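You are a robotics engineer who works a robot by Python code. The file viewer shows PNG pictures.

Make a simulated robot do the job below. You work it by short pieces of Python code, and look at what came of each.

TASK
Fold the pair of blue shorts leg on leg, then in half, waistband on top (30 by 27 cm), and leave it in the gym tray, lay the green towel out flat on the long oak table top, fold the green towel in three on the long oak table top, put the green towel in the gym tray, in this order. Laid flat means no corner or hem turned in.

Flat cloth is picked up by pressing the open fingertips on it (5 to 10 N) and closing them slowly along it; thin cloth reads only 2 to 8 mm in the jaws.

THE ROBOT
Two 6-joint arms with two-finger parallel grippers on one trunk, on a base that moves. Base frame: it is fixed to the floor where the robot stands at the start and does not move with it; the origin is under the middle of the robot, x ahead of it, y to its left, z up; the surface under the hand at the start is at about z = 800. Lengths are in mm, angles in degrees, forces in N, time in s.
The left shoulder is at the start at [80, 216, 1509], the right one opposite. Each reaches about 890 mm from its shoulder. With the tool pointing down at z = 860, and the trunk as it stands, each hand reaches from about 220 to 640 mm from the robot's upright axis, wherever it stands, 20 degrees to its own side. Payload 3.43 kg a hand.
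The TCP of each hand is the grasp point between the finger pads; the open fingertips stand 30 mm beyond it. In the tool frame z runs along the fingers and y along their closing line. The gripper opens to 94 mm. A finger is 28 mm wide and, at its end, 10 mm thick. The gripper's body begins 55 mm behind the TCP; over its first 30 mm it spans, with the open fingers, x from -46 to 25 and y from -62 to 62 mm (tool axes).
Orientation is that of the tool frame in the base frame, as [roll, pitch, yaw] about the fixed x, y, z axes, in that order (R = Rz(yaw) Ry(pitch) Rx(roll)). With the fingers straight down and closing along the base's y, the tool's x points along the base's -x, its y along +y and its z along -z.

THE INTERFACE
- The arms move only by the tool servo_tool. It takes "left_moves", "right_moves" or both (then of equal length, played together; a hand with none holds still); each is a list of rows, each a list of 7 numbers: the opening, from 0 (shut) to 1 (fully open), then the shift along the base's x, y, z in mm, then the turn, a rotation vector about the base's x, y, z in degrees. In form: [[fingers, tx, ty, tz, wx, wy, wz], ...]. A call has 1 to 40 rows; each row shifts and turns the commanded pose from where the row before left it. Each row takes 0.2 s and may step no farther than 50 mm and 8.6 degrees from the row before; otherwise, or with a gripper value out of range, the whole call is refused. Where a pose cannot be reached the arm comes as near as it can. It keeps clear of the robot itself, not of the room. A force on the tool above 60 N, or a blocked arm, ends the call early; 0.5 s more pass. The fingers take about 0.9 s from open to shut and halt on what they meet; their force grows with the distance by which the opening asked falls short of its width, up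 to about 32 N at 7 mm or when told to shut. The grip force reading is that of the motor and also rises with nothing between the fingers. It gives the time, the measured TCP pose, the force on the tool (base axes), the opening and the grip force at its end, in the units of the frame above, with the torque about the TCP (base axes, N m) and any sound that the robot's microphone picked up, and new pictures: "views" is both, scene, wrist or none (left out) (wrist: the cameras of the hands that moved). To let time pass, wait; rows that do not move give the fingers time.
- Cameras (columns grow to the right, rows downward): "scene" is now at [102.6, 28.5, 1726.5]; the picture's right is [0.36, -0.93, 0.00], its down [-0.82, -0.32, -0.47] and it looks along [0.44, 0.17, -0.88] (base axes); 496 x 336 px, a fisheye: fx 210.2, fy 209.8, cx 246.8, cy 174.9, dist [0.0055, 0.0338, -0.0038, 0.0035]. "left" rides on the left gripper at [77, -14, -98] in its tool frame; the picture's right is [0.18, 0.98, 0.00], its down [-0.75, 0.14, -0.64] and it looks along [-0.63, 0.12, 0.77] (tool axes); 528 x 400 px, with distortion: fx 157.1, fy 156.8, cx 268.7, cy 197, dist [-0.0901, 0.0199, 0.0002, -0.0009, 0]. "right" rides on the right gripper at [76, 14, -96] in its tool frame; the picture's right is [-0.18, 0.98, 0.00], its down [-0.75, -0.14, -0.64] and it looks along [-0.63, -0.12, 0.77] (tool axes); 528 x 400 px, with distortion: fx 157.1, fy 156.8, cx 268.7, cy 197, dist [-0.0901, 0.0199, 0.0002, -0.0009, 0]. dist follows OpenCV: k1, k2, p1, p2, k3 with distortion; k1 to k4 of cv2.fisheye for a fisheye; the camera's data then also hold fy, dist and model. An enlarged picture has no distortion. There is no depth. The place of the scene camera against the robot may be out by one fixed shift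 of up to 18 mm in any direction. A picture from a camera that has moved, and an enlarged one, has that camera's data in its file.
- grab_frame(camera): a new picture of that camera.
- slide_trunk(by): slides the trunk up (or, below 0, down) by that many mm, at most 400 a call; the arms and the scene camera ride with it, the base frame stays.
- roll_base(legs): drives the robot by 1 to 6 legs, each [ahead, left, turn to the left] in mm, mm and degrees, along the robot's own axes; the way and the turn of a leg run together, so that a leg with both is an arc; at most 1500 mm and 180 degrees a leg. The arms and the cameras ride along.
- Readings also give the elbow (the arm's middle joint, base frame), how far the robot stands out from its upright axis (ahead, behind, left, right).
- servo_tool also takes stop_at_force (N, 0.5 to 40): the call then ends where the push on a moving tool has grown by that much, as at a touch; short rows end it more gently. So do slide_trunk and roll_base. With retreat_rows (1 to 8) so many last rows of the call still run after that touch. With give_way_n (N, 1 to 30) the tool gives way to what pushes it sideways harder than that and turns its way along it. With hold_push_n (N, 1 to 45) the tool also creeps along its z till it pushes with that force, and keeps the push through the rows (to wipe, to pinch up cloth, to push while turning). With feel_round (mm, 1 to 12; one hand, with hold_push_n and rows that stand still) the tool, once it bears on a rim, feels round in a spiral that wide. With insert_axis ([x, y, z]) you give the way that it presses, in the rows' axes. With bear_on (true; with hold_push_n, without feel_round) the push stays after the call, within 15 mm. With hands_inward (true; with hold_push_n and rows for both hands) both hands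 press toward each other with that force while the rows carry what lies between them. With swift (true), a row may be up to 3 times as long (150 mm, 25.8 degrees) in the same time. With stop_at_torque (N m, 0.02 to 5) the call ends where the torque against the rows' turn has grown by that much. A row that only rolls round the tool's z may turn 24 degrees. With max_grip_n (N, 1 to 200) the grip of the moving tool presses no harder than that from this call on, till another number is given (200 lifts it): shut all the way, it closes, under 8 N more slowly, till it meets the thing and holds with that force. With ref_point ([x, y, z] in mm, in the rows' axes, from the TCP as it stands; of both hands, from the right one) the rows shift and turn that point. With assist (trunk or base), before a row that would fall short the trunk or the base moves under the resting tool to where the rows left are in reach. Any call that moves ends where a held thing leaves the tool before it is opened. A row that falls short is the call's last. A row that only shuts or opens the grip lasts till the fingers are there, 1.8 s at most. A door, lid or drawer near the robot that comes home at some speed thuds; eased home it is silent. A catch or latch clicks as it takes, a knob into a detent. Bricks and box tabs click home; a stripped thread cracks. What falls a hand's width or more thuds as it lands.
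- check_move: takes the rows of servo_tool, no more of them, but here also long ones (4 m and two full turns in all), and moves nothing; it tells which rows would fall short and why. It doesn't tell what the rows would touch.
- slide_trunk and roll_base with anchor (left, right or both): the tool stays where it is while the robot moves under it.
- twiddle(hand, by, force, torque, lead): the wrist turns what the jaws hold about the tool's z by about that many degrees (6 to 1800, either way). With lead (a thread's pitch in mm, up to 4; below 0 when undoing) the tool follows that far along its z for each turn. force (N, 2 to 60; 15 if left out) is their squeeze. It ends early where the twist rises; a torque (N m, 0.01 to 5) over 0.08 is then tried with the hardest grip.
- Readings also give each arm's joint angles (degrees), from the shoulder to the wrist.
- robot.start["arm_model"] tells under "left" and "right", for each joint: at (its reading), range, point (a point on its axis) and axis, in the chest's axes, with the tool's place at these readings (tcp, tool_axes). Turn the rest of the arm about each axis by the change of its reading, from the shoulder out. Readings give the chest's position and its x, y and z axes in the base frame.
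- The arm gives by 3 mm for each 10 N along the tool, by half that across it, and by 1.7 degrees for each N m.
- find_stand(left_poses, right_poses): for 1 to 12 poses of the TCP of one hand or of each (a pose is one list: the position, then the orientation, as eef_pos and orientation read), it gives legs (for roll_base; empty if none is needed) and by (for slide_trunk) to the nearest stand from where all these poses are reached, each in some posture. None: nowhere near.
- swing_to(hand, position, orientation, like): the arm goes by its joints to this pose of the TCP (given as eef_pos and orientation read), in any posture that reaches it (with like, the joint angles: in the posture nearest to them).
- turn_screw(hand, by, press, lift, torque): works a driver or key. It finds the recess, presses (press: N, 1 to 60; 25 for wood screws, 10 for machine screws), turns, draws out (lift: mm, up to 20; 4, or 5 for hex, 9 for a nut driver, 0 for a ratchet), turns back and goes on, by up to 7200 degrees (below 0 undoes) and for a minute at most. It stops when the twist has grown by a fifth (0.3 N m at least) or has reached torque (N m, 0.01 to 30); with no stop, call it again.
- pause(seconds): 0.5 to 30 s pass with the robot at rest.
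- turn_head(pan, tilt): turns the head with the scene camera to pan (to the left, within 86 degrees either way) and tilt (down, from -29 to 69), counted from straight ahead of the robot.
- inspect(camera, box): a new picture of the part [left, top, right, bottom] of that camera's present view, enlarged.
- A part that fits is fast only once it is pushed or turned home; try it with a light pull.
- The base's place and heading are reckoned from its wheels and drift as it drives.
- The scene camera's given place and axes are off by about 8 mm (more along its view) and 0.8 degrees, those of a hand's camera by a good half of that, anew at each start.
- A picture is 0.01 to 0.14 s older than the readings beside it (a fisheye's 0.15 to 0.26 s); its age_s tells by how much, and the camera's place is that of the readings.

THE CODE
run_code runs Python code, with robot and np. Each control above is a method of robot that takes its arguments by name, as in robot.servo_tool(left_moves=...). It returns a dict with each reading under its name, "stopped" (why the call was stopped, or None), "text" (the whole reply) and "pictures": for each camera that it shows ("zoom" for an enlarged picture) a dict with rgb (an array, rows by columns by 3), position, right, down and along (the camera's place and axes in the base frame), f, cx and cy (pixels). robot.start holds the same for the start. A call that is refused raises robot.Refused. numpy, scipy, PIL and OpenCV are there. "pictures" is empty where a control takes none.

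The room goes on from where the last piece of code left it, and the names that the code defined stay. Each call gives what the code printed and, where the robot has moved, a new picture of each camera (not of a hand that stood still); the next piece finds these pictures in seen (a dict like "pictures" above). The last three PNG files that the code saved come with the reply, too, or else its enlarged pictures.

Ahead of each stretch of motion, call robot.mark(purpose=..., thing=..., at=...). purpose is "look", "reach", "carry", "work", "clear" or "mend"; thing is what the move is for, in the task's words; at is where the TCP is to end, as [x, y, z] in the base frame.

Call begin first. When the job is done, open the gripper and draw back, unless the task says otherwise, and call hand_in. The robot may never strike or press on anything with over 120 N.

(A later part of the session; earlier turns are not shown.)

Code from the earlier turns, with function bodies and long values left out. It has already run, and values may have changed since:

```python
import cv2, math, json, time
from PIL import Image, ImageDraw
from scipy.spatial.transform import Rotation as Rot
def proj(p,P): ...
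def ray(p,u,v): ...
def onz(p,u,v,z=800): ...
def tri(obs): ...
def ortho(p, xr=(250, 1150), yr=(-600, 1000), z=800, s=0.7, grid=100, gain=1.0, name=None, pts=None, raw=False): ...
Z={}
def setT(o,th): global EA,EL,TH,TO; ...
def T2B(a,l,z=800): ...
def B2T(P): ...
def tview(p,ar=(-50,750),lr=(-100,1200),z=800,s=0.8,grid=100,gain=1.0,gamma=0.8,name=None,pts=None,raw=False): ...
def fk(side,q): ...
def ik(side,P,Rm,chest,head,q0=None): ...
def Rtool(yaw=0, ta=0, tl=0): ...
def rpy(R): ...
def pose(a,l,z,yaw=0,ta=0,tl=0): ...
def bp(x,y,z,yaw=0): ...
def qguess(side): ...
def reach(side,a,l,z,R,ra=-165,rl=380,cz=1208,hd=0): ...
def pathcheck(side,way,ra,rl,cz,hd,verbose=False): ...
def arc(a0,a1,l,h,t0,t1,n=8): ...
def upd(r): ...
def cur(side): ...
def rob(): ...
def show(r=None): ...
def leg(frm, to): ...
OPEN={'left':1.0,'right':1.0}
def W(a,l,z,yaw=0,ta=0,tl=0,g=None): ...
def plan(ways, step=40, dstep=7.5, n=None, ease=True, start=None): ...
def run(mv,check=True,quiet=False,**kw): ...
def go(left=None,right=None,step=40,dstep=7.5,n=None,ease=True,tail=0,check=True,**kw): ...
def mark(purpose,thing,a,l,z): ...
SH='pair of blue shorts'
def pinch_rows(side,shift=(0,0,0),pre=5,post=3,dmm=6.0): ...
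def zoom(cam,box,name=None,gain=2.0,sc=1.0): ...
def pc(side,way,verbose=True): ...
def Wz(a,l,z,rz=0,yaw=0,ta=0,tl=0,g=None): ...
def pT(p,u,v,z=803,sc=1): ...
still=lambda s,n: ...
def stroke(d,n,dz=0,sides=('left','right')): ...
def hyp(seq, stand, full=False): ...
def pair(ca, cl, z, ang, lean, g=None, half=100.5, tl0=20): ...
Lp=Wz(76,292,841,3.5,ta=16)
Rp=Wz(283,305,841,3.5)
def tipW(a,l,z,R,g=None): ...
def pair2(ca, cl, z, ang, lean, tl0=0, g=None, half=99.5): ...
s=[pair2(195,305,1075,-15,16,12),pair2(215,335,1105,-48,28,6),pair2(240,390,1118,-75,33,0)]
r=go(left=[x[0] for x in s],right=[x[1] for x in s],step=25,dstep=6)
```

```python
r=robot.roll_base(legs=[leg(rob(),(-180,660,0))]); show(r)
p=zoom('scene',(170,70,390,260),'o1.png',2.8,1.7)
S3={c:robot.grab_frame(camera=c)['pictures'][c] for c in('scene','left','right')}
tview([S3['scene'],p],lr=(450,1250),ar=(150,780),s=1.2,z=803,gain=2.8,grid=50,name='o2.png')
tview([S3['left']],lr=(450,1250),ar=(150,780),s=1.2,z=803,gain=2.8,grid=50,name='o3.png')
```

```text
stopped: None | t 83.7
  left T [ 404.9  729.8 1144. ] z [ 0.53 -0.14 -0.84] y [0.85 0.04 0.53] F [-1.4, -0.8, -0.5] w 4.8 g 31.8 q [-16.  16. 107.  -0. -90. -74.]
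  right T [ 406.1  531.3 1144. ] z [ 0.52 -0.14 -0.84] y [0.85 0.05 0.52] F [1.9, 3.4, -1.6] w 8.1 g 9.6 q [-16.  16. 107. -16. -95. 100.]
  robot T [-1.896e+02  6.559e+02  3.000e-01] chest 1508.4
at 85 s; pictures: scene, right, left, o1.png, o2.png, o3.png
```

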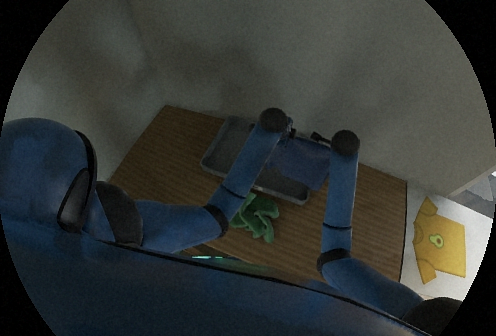

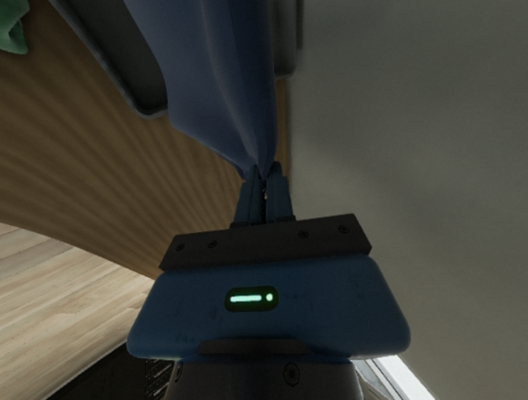

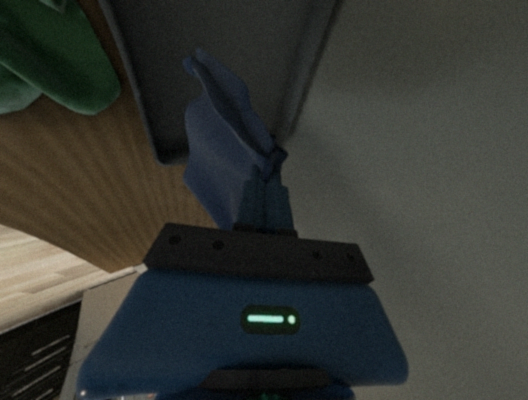

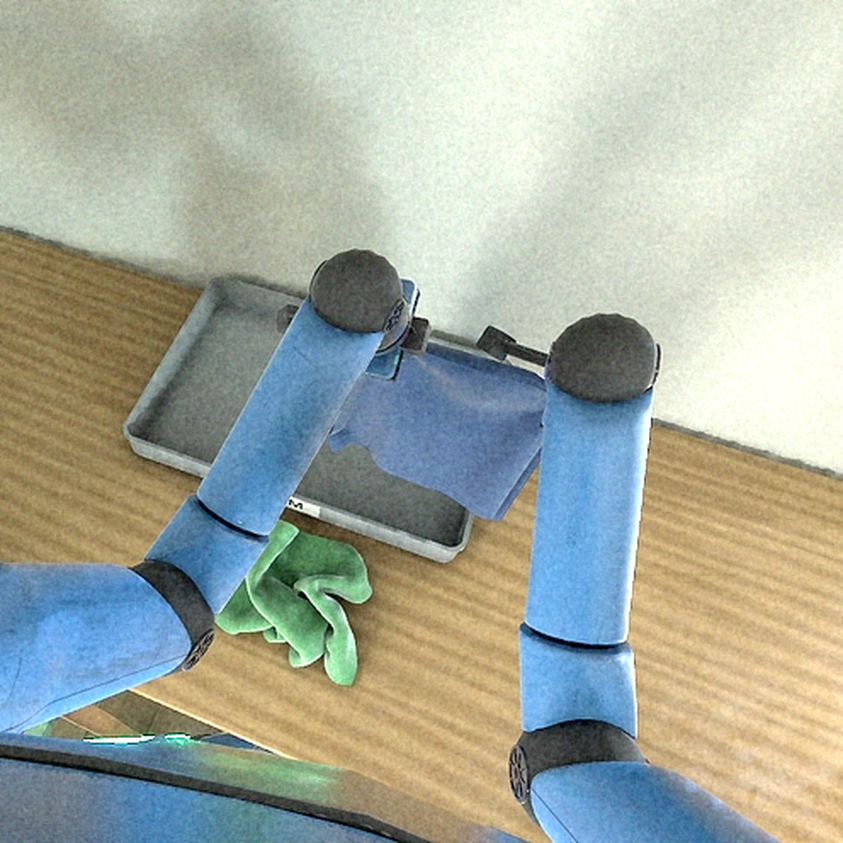

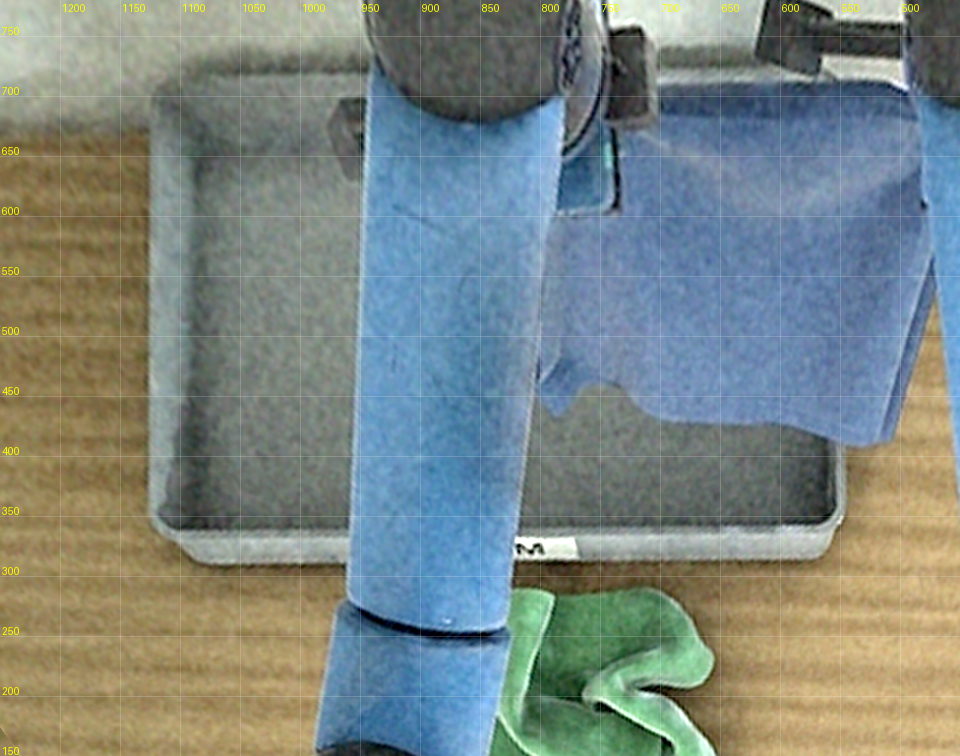

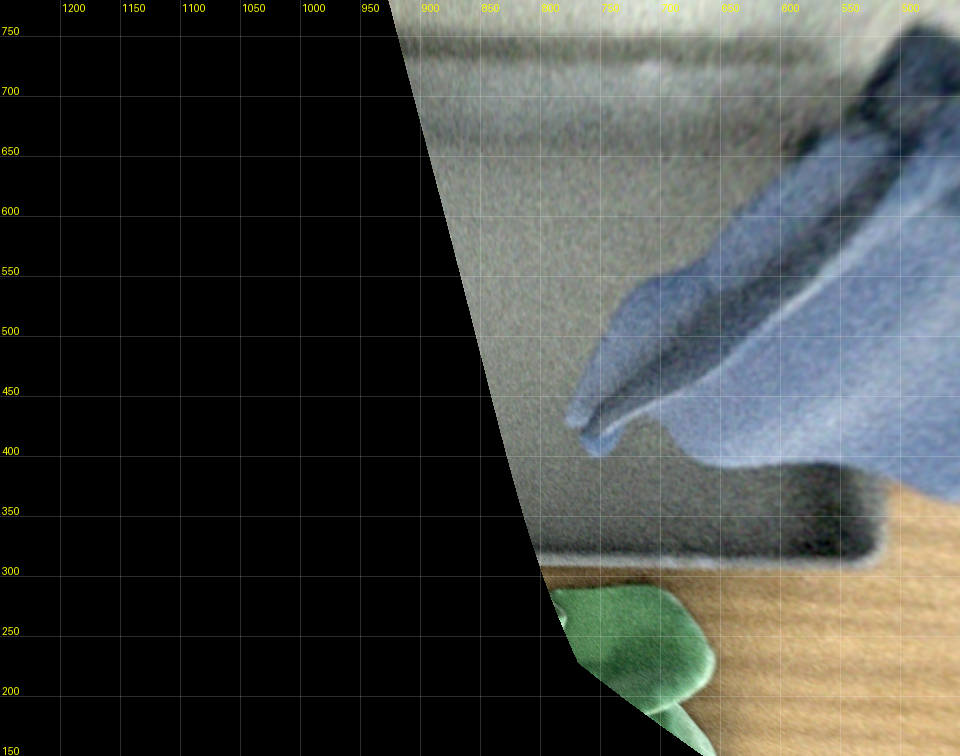

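```python
s=[pair2(535,690,1132,-90,37),pair2(636,710,1150,-90,40)]
pc('left',[x[0] for x in s]);pc('right',[x[1] for x in s])
r=go(left=[x[0] for x in s],right=[x[1] for x in s],step=25,dstep=6,quiet=True)
r=robot.slide_trunk(by=-105); show(r)
p=zoom('scene',(190,70,370,230),'o1.png',2.8,1.7)
```

```text
left [ 517.  790. 1156.] err 0 [-10.  29.  87.  -6. -80. -82.] elbow [  97.  838. 1211.] cam [ 458.  867. 1234.]
    left [ 617.  810. 1173.] err 0 [ -6.  45.  60.  -4. -66. -84.] elbow [ 171.  842. 1280.] cam [ 554.  887. 1248.]
    right [ 517.  590. 1156.] err 0 [-16.  32.  83. -10. -79. 105.] elbow [ 103.  504. 1219.] cam [ 458.  668. 1234.]
    right [ 617.  611. 1173.] err 0 [-16.  49.  52. -11. -63. 108.] elbow [ 179.  523. 1301.] cam [ 554.  688. 1248.]
stopped: None | t 92.3
  left T [ 617.6  811.7 1068. ] z [ 0.64 -0.   -0.77] y [ 0.77 -0.    0.64] F [-1.8, -1.0, 0.1] w 4.8 g 32.3 q [ -6.  45.  61.  -4. -66. -84.]
  right T [ 617.8  613.2 1068.1] z [ 0.64 -0.   -0.77] y [ 0.77 -0.    0.64] F [-0.2, 4.5, -0.3] w 7.9 g 10.0 q [-16.  49.  53. -12. -64. 108.]
  robot T [-1.895e+02  6.561e+02  3.000e-01] chest 1403.2
at 93 s; pictures: scene, right, left, o1.png
```

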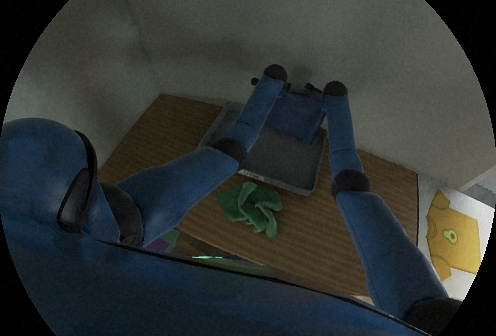

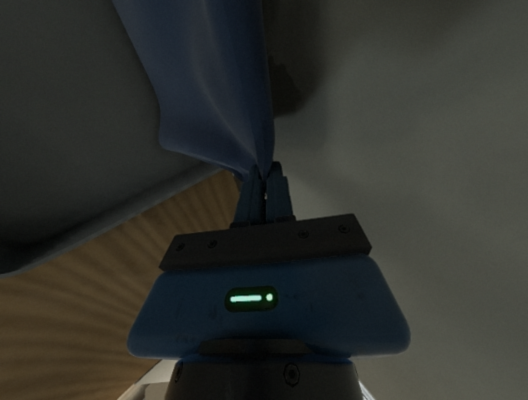

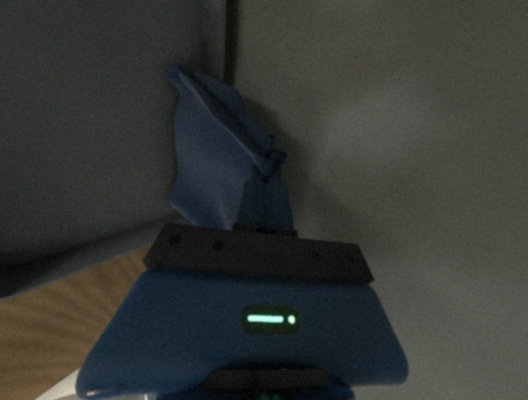

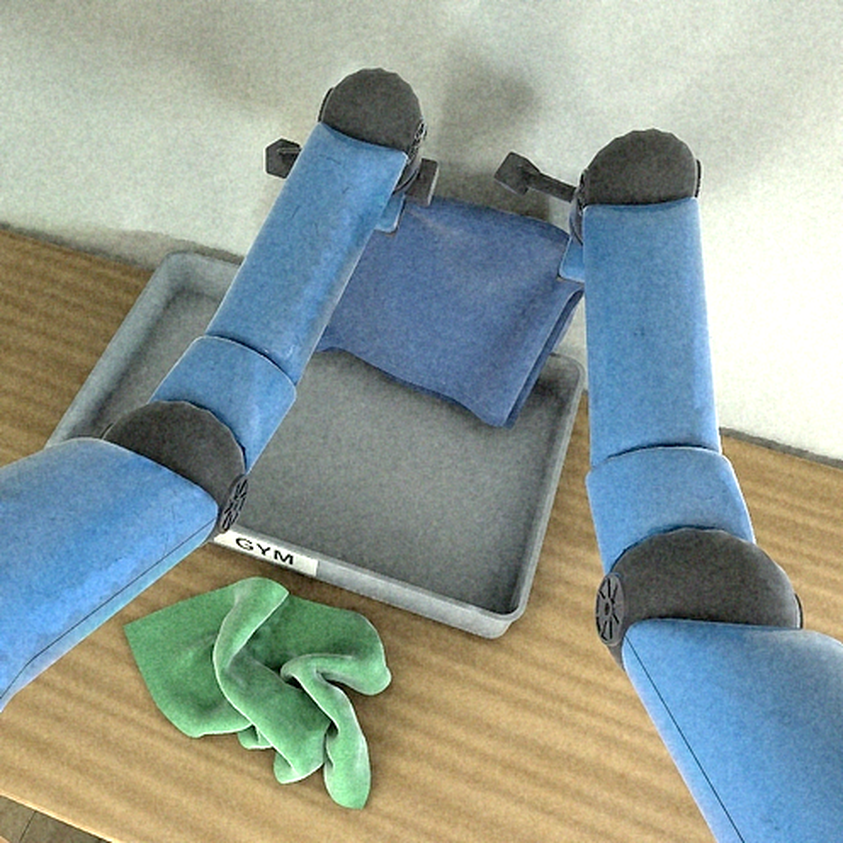

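```python
pr=zoom('right',(100,0,300,200),'o2.png',4,1.5); pl=zoom('left',(130,40,330,240),'o3.png',4.5,1.5)
X,res=tri([(p,497/1.7,424/1.7),(seen['right'],163,146),(seen['left'],174,206)]); print(np.round(B2T(X)),res)
X,res=tri([(seen['right'],163,146),(seen['left'],174,206)]); print(np.round(B2T(X)),res)
for z in (805,820,835): print(z,pT(seen['left'],170,68,z),pT(p,320,350,z,1.7),pT(p,400,380,z,1.7))
```

```text
[575. 627. 835.] [array([ 2.9, -2.4]), array([-2.4,  1.5]), array([-0.9, -2.6])]
[576. 630. 847.] [array([-1.4,  0.8]), array([ 1.2, -0.5])]
805 [618.  870.9 805. ] [622.2 869.2 805. ] [613.2 759.1 805. ]
820 [614.6 871.8 820. ] [609.2 865.8 820. ] [600.4 757.8 820. ]
835 [611.2 872.6 835. ] [596.2 862.4 835. ] [587.6 756.4 835. ]
at 94 s; pictures: o2.png, o3.png
```

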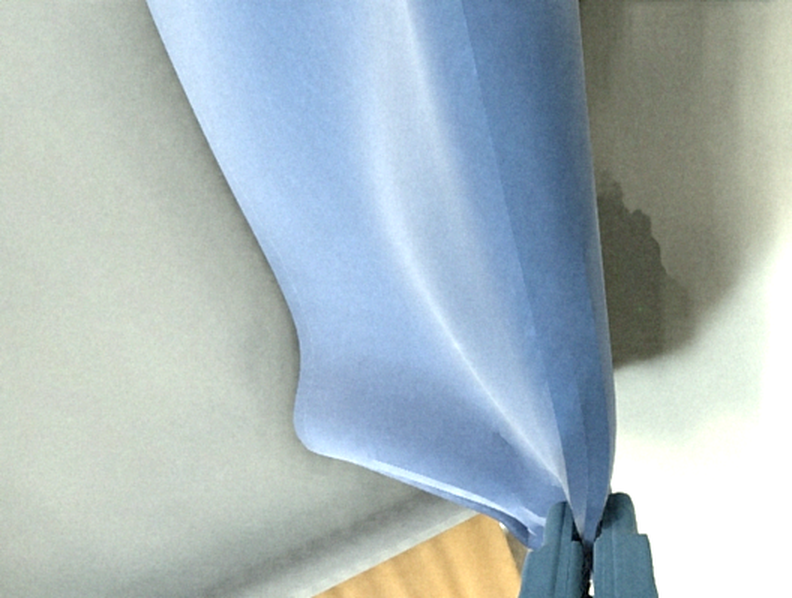

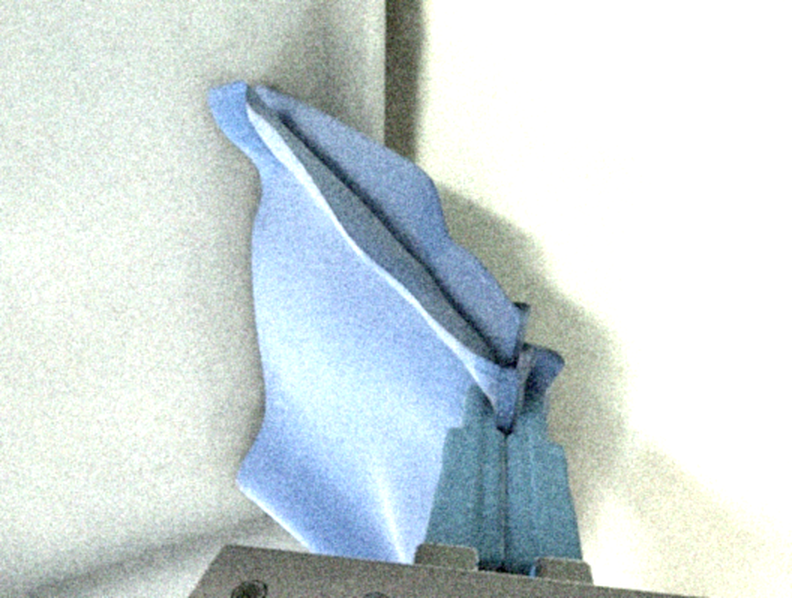

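```python
mark('carry',SH,380,710,853)
s=[pair2(652,708,1024,-90,42),pair2(580,708,1000,-90,38),pair2(500,708,930,-90,32)]
pc('right',[x[1] for x in s])
r=go(left=[x[0] for x in s],right=[x[1] for x in s],step=22,dstep=6)
p=zoom('scene',(190,70,370,230),'o1.png',2.8,1.7)
pr=zoom('right',(150,0,528,280),'o2.png',4,1.5); pl=zoom('left',(150,0,528,280),'o3.png',4.5,1.5)
```

```text
right [ 632.  608. 1046.] err 0 [-15.  52.  44. -13. -55. 109.] elbow [ 187.  523. 1207.] cam [ 566.  686. 1119.]
    right [ 562.  608. 1024.] err 0 [-17.  38.  66. -11. -68. 108.] elbow [ 133.  515. 1141.] cam [ 501.  686. 1101.]
    right [484. 608. 955.] err 0 [-19.  26.  76. -10. -72. 110.] elbow [  75.  504. 1095.] cam [ 432.  686. 1039.]
stopped: None | t 96.4
  left T [483.8 807.7 954.7] z [ 0.54 -0.   -0.84] y [0.84 0.   0.54] F [-1.5, -0.2, 0.8] w 4.8 g 32.3 q [ -8.  22.  83.  -4. -73. -82.]
  right T [483.3 608.4 954.7] z [ 0.54 -0.   -0.84] y [0.84 0.   0.54] F [-0.4, 3.8, 0.8] w 7.9 g 9.2 q [-19.  25.  78. -11. -72. 110.]
  robot T [-1.895e+02  6.561e+02  3.000e-01] chest 1403.2
at 97 s; pictures: scene, right, left, o1.png, o2.png, o3.png
```

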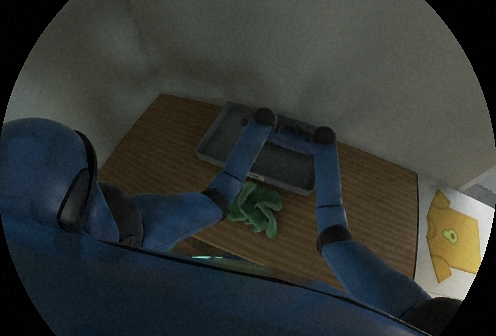

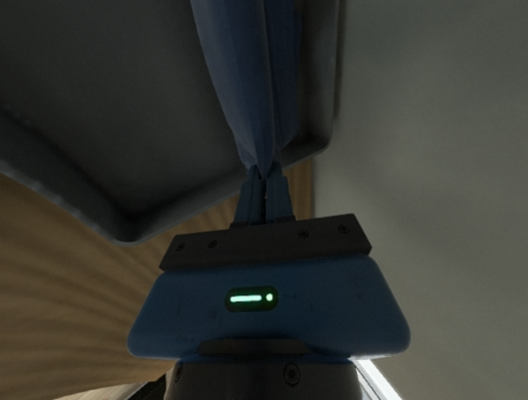

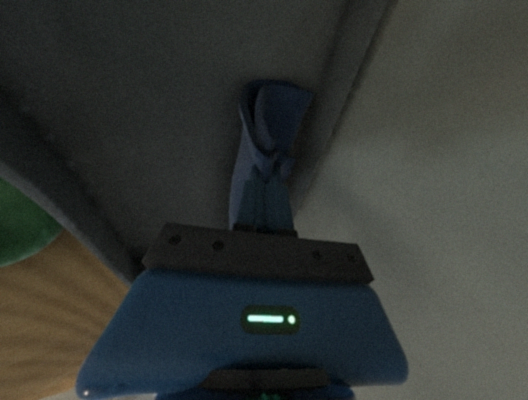

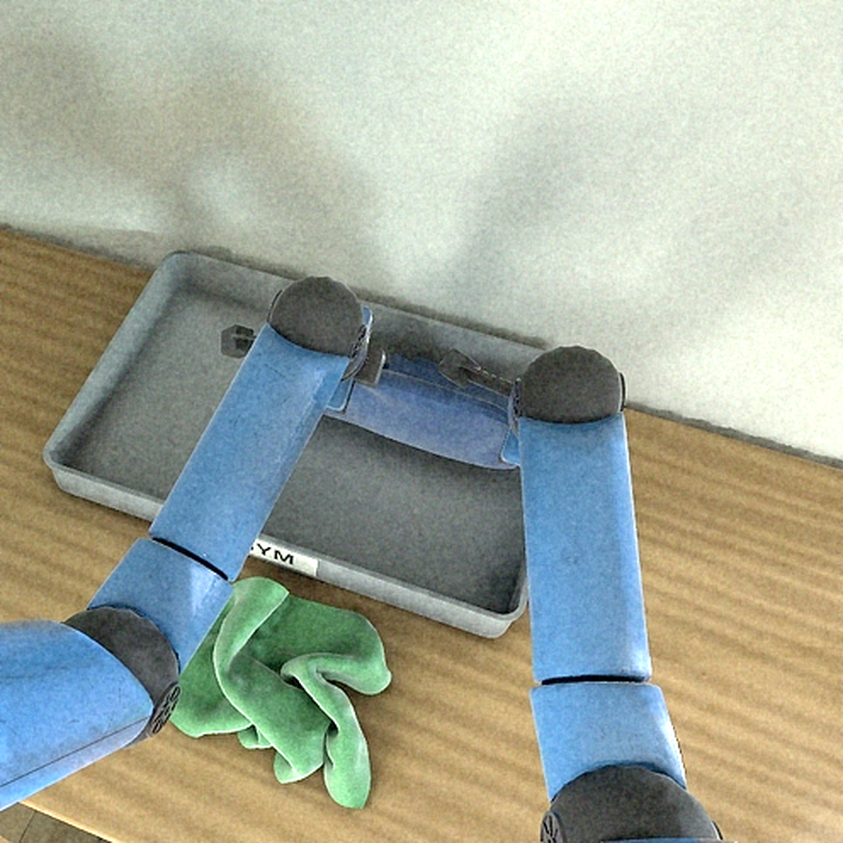

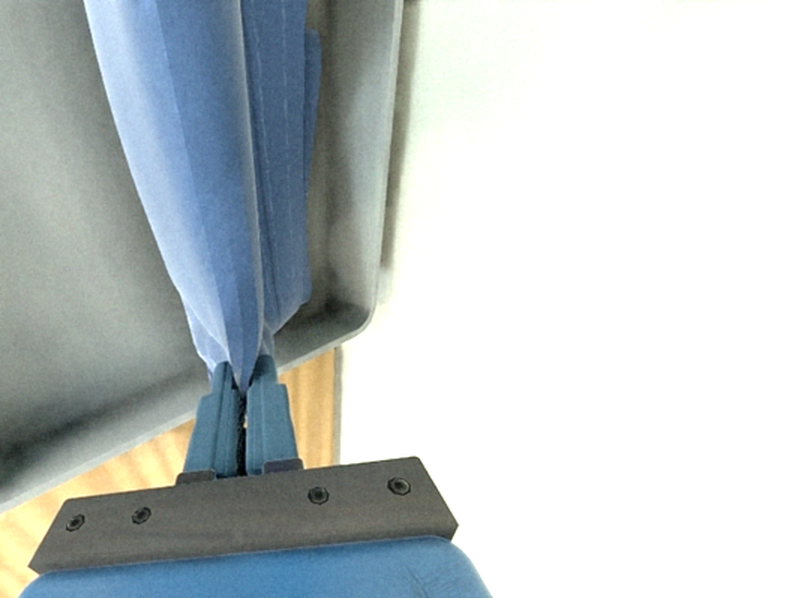

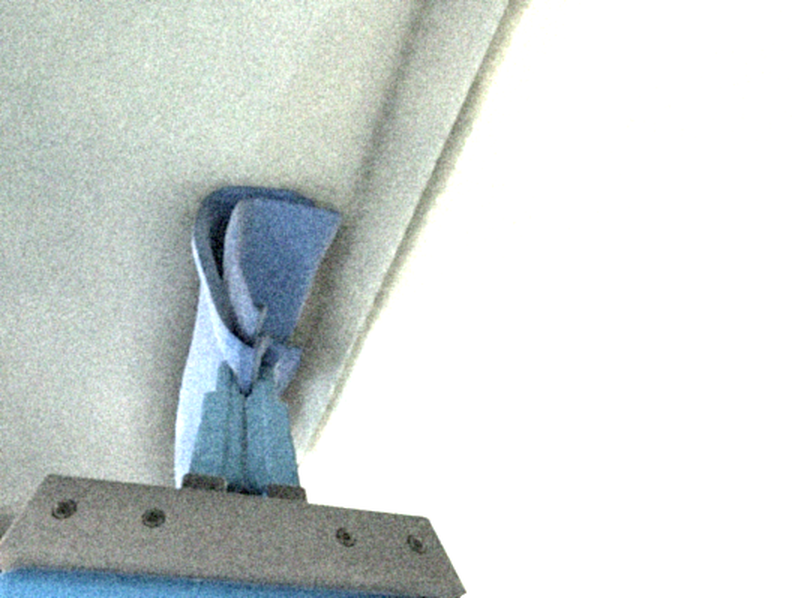

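```python
s=[pair2(440,708,872,-90,29),pair2(392,708,830,-90,24)]
r=go(left=[x[0] for x in s],right=[x[1] for x in s],step=20,dstep=6)
p=zoom('scene',(190,80,370,240),'o1.png',2.8,1.7)
pr=zoom('right',(150,0,528,280),'o2.png',4,1.5); pl=zoom('left',(150,0,528,280),'o3.png',4.5,1.5)
```

```text
stopped: None | t 98.9
  left T [379.5 807.1 857.8] z [ 0.41  0.   -0.91] y [0.91 0.   0.41] F [0.0, -1.2, 0.8] w 4.8 g 31.5 q [-10.   9.  87.  -4. -72. -80.]
  right T [380.2 608.3 858.4] z [ 0.41  0.01 -0.91] y [ 0.91 -0.    0.41] F [0.5, 3.4, 0.9] w 7.9 g 9.1 q [-22.  13.  82.  -9. -72. 113.]
  robot T [-1.895e+02  6.562e+02  3.000e-01] chest 1403.2
at 99 s; pictures: scene, right, left, o1.png, o2.png, o3.png
```

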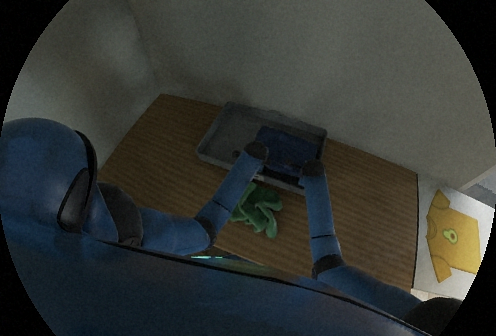

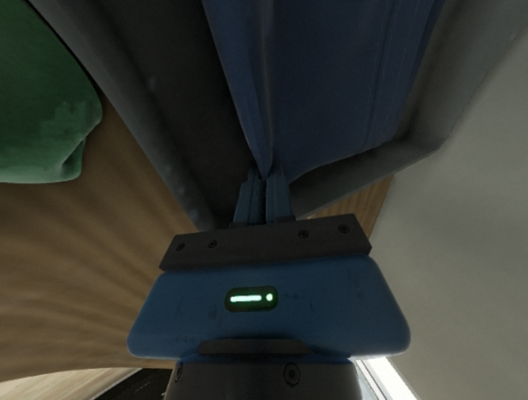

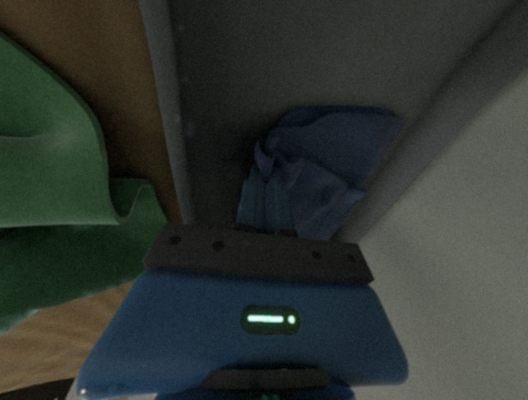

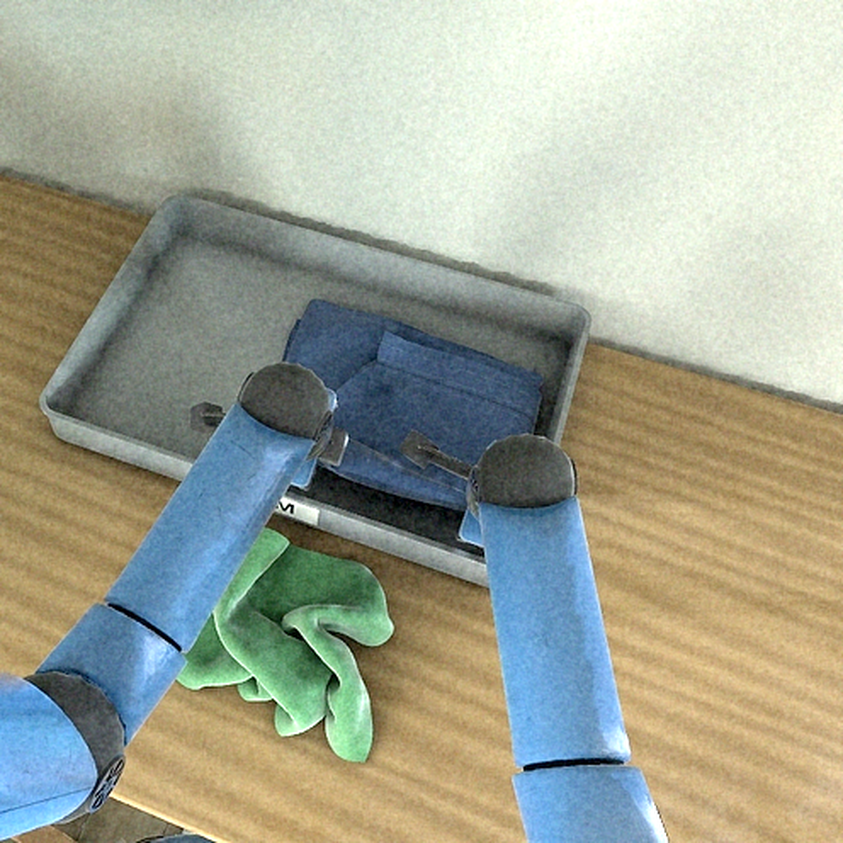

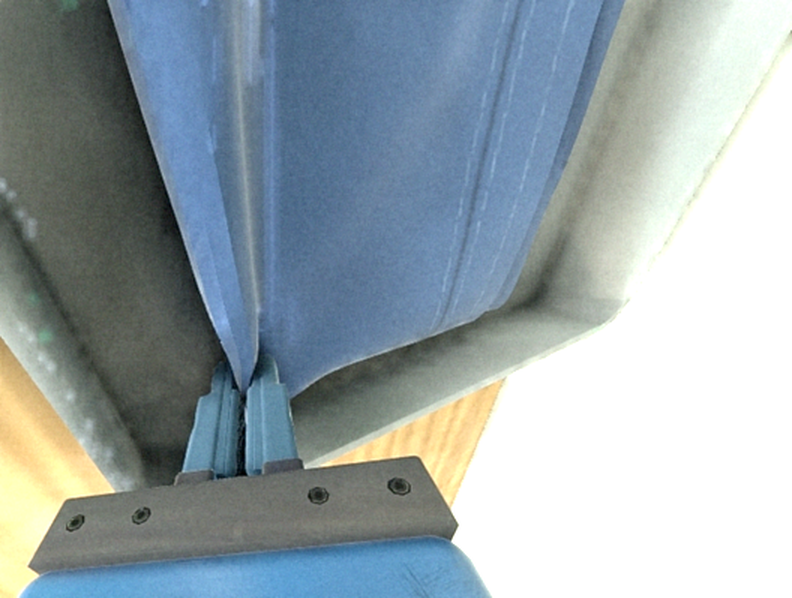

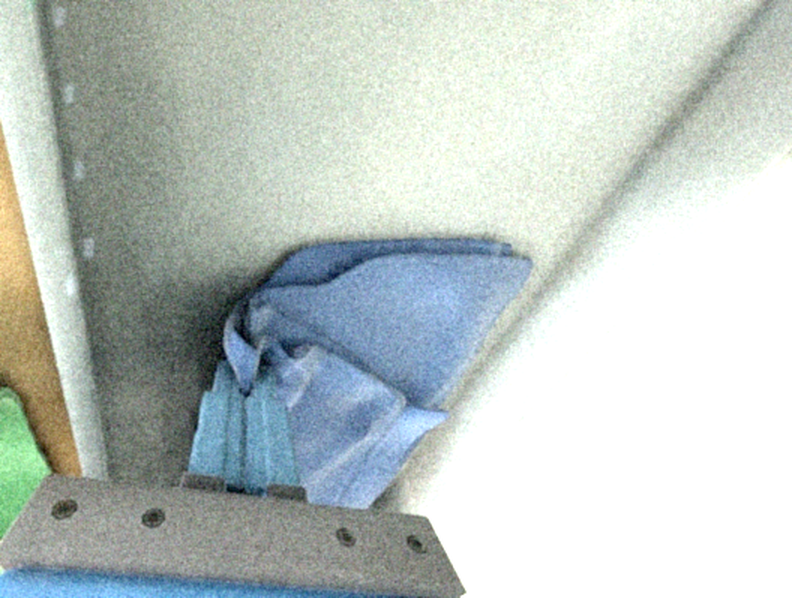

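```python
mark('clear',SH,330,710,975)
s1=pair2(388,708,833,-90,24,g=0.34)
s=[pair2(378,708,858,-90,22,g=0.34),pair2(350,708,945,-90,15,g=0.45,half=150)]
mv=plan(dict(left=[s1[0]],right=[s1[1]]),n=3,ease=False)
for k in mv: mv[k]+=[[0.34,0,0,0,0,0,0]]
OPEN.update(left=.34,right=.34)
m2=plan(dict(left=[x[0] for x in s],right=[x[1] for x in s]),step=22,start=dict(left=s1[0][:2],right=s1[1][:2]))
for k in mv: mv[k]+=m2[k]
r=run(mv)
p=zoom('scene',(190,80,370,240),'o1.png',2.8,1.7)
tview([p],lr=(500,1150),ar=(250,720),s=1.5,z=812,gain=2.8,grid=50,name='o2.png')
tview([robot.grab_frame(camera='left')['pictures']['left']],lr=(500,1150),ar=(250,720),s=1.5,z=812,gain=3.5,grid=50,name='o3.png')
```

```text
stopped: None | t 102.2
  left T [342.  858.  974.3] z [ 0.26 -0.   -0.97] y [ 0.97 -0.    0.26] F [-1.4, 1.2, 0.0] w 42.9 g 0.1 q [  -2.   10.  108.   -0. -104.  -88.]
  right T [342.4 557.5 973.4] z [ 0.25 -0.   -0.97] y [0.97 0.   0.25] F [0.0, 1.8, 1.3] w 41.8 g 0.0 q [ -16.   13.  105.   -4. -104.  105.]
  robot T [-1.895e+02  6.561e+02  3.000e-01] chest 1403.2
at 102 s; pictures: scene, right, left, o1.png, o2.png, o3.png
```

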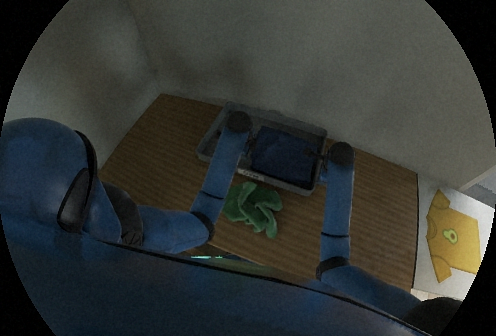

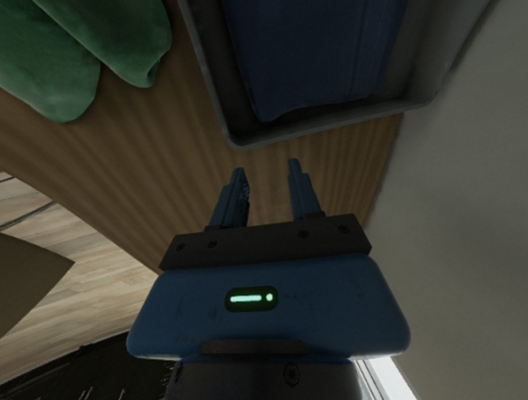

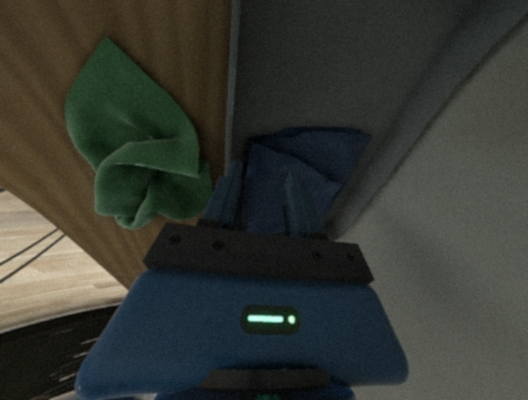

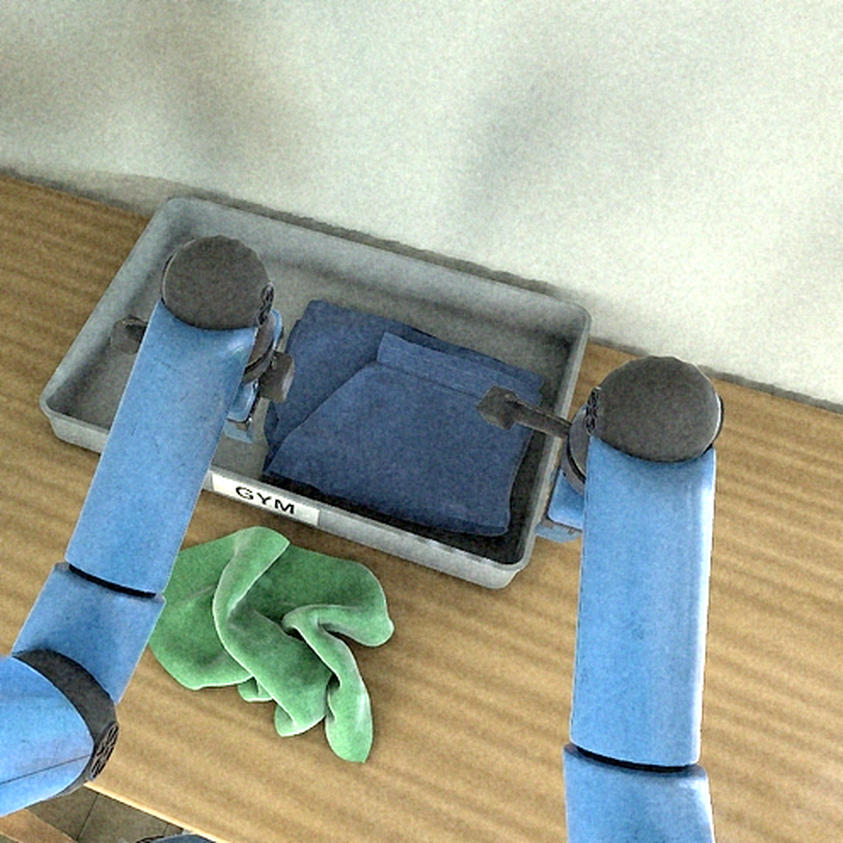

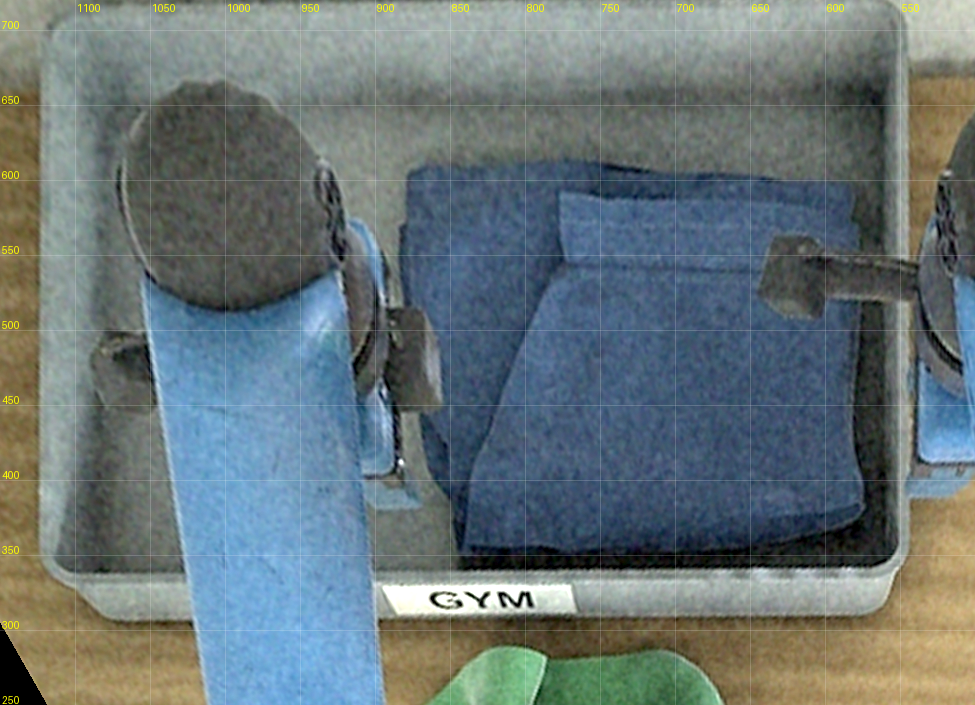

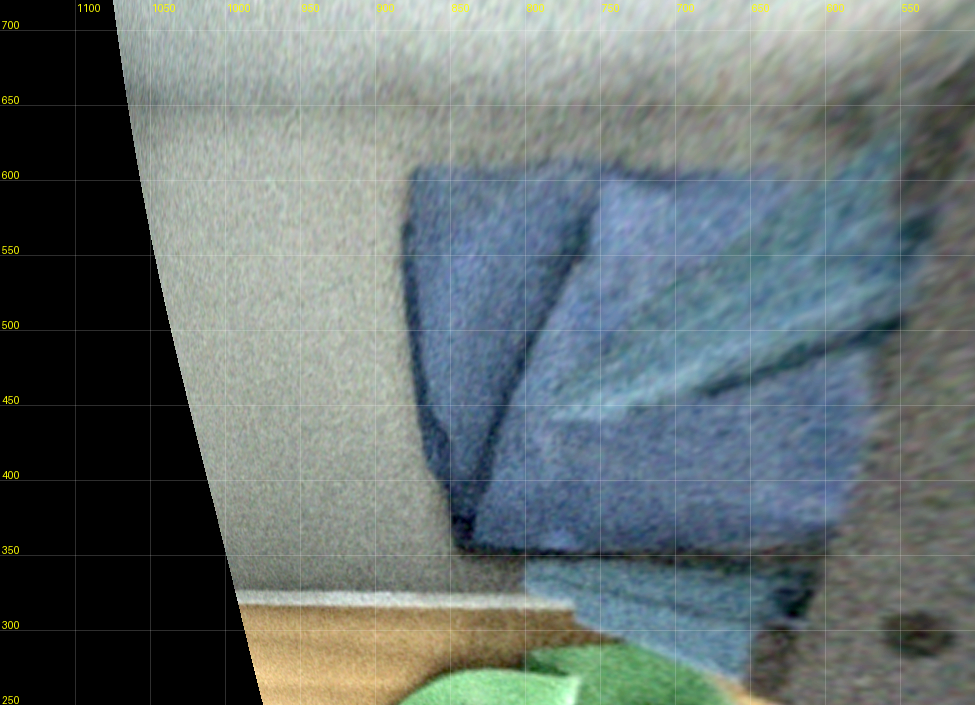

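```python
S4=dict(seen)
Z['r10']=zoom('right',(200,0,430,160),'o1.png',3.5,1.6)
Z['l10']=zoom('left',(45,25,235,240),'o2.png',3.2,1.8)
Z['s10']=zoom('scene',(205,170,295,250),'o3.png',2.5,1.8)
```

```text
at 102 s; pictures: o1.png, o2.png, o3.png
```

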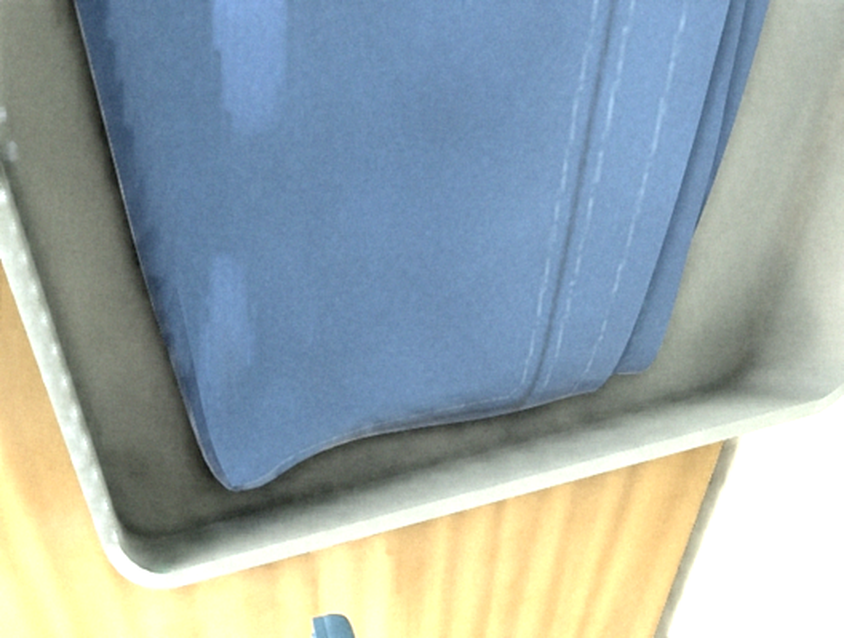

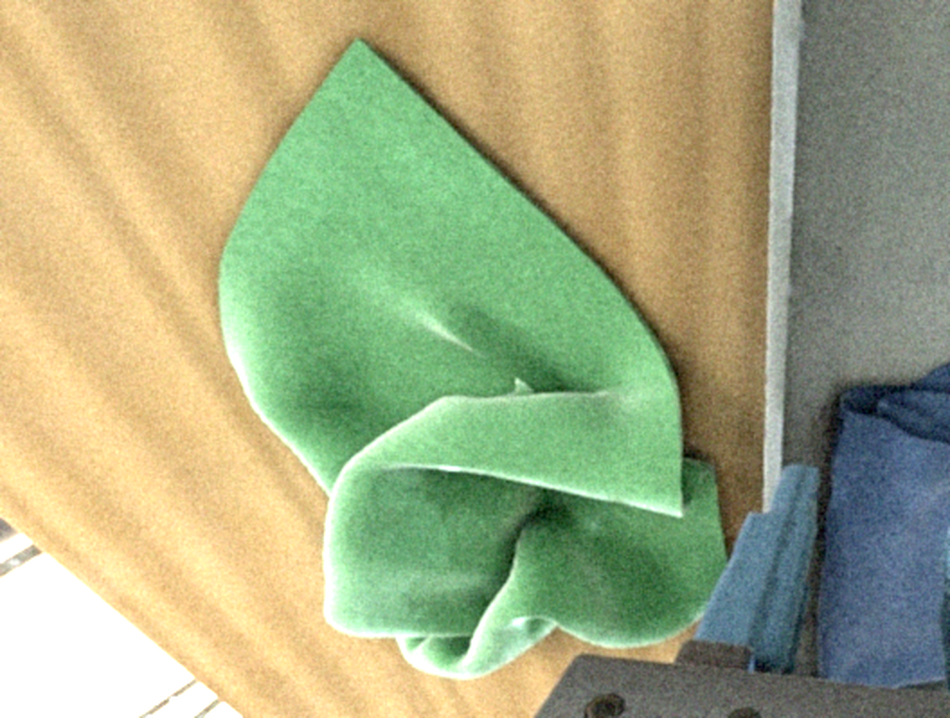

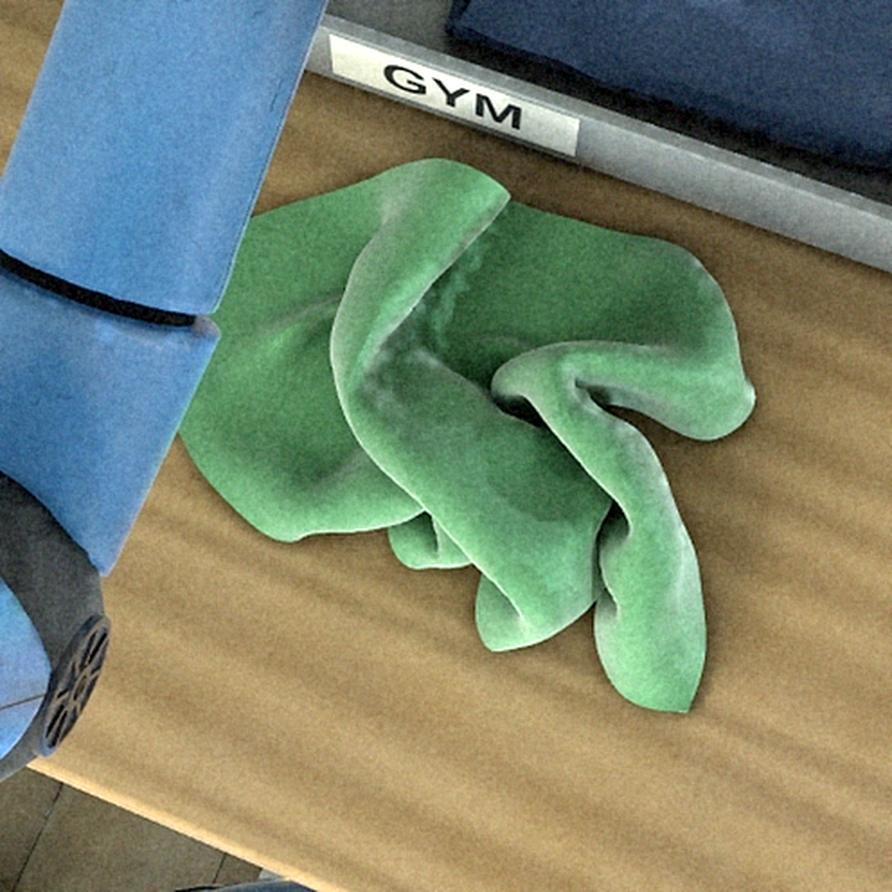

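```python
Z['r11']=zoom('right',(0,0,190,140),'o1.png',2.6,1.8)
def big(p,name,gain=2.2,box=None,sc=2):
    I=Image.fromarray((255*np.clip(p['rgb']/255.*gain,0,1)**0.85).astype(np.uint8))
    if box: I=I.crop(box)
    I.resize((int(I.width*sc),int(I.height*sc)),Image.LANCZOS).save(name)
big(Z['r2'],'o2.png',2.2,(160,50,420,250),3.5)
tview([S4['scene'],Z['s10']],lr=(620,960),ar=(50,330),s=2.8,z=812,gain=2.5,grid=25,name='o3.png')
```

```text
at 102 s; pictures: o1.png, o2.png, o3.png
```

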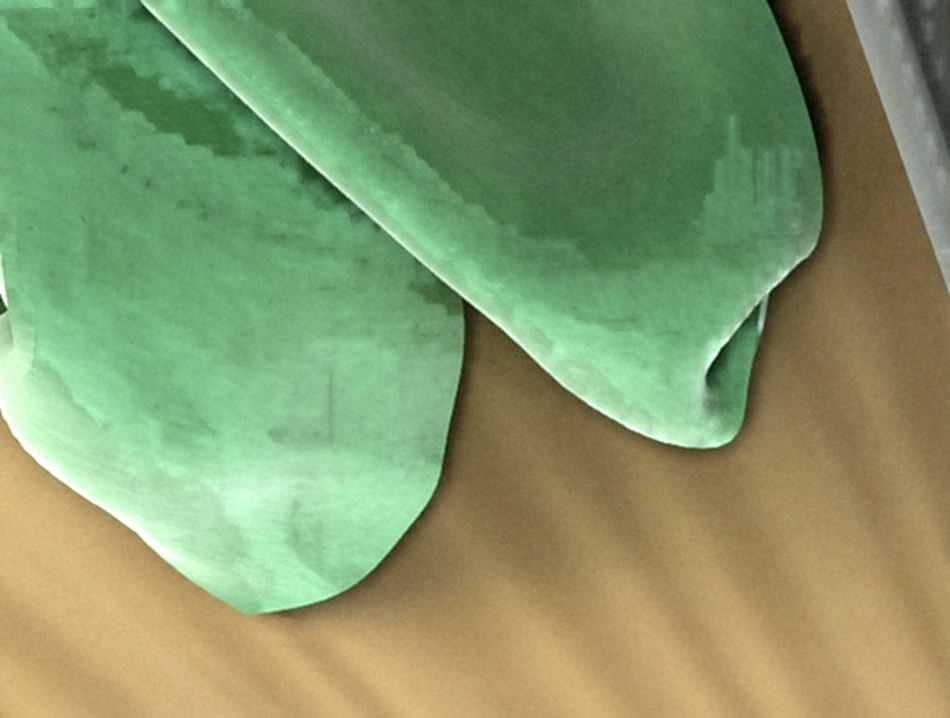

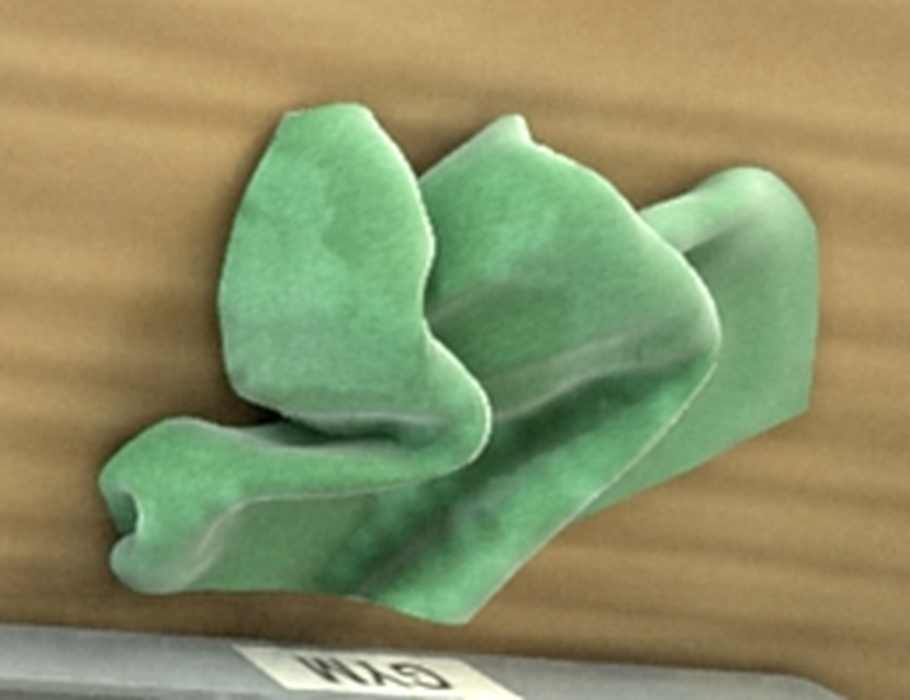

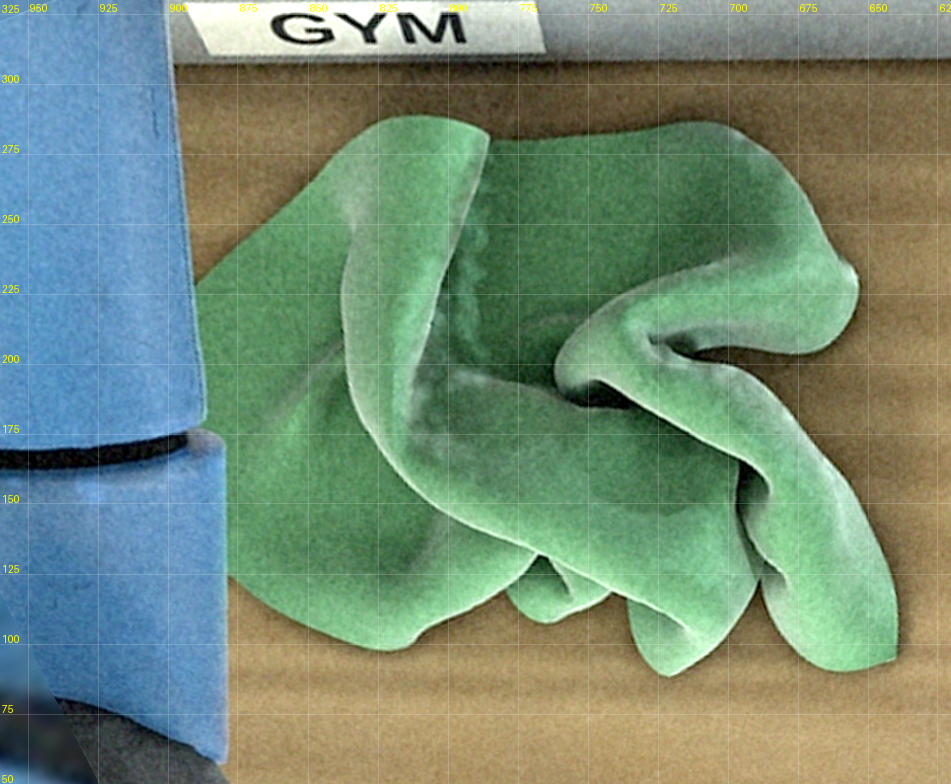

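```python
A=pT(Z['l10'],360,38,804,1.8); e1=pT(Z['l10'],520,190,804,1.8); e2=pT(Z['l10'],270,160,804,1.8)
print(A,e1,e2,[math.degrees(math.atan2(*(e-A)[[1,0]])) for e in(e1,e2)])
tview([S4['left'],Z['l10']],lr=(780,1000),ar=(70,310),s=3,z=804,gain=3,grid=20,name='o1.png')
TW='green towel'
Lw=[W(300,960,985,yaw=-60,ta=20,g=.7),W(150,1090,985,yaw=-35,ta=25,g=1)]
Rw=[W(270,700,975,yaw=-10,ta=8,g=.47),W(190,885,900,yaw=87,g=.47)]
pc('left',Lw);pc('right',Rw)
print(robot.check_move(**plan(dict(left=Lw,right=Rw),step=40,dstep=8))['text'])
```

```text
[191.8 938.5 804. ] [225.4 906.5 804. ] [153.1 901.9 804. ] [-43.60281897270362, -136.59747619724564]
    left [300. 960. 985.] err 0 [  14.    4.  117.    5. -102.  -73.] elbow [ -52.  887. 1044.] cam [ 230. 1027. 1064.]
    left [ 150. 1090.  985.] err 0 [  51.   -8.  129.   20. -104.  -79.] elbow [-119.  862. 1039.] cam [  51. 1134. 1047.]
    right [270. 700. 975.] err 0 [ -36.   16.  101.   -5. -111.   44.] elbow [1.000e+00 5.220e+02 1.066e+03] cam [ 181.  713. 1061.]
    right [190. 885. 900.] err 0 [-56.  30.  65.   0. -96. -31.] elbow [  12.  620. 1110.] cam [186. 808. 998.]
every row is in reach
at 102 s; pictures: scene, o1.png
```

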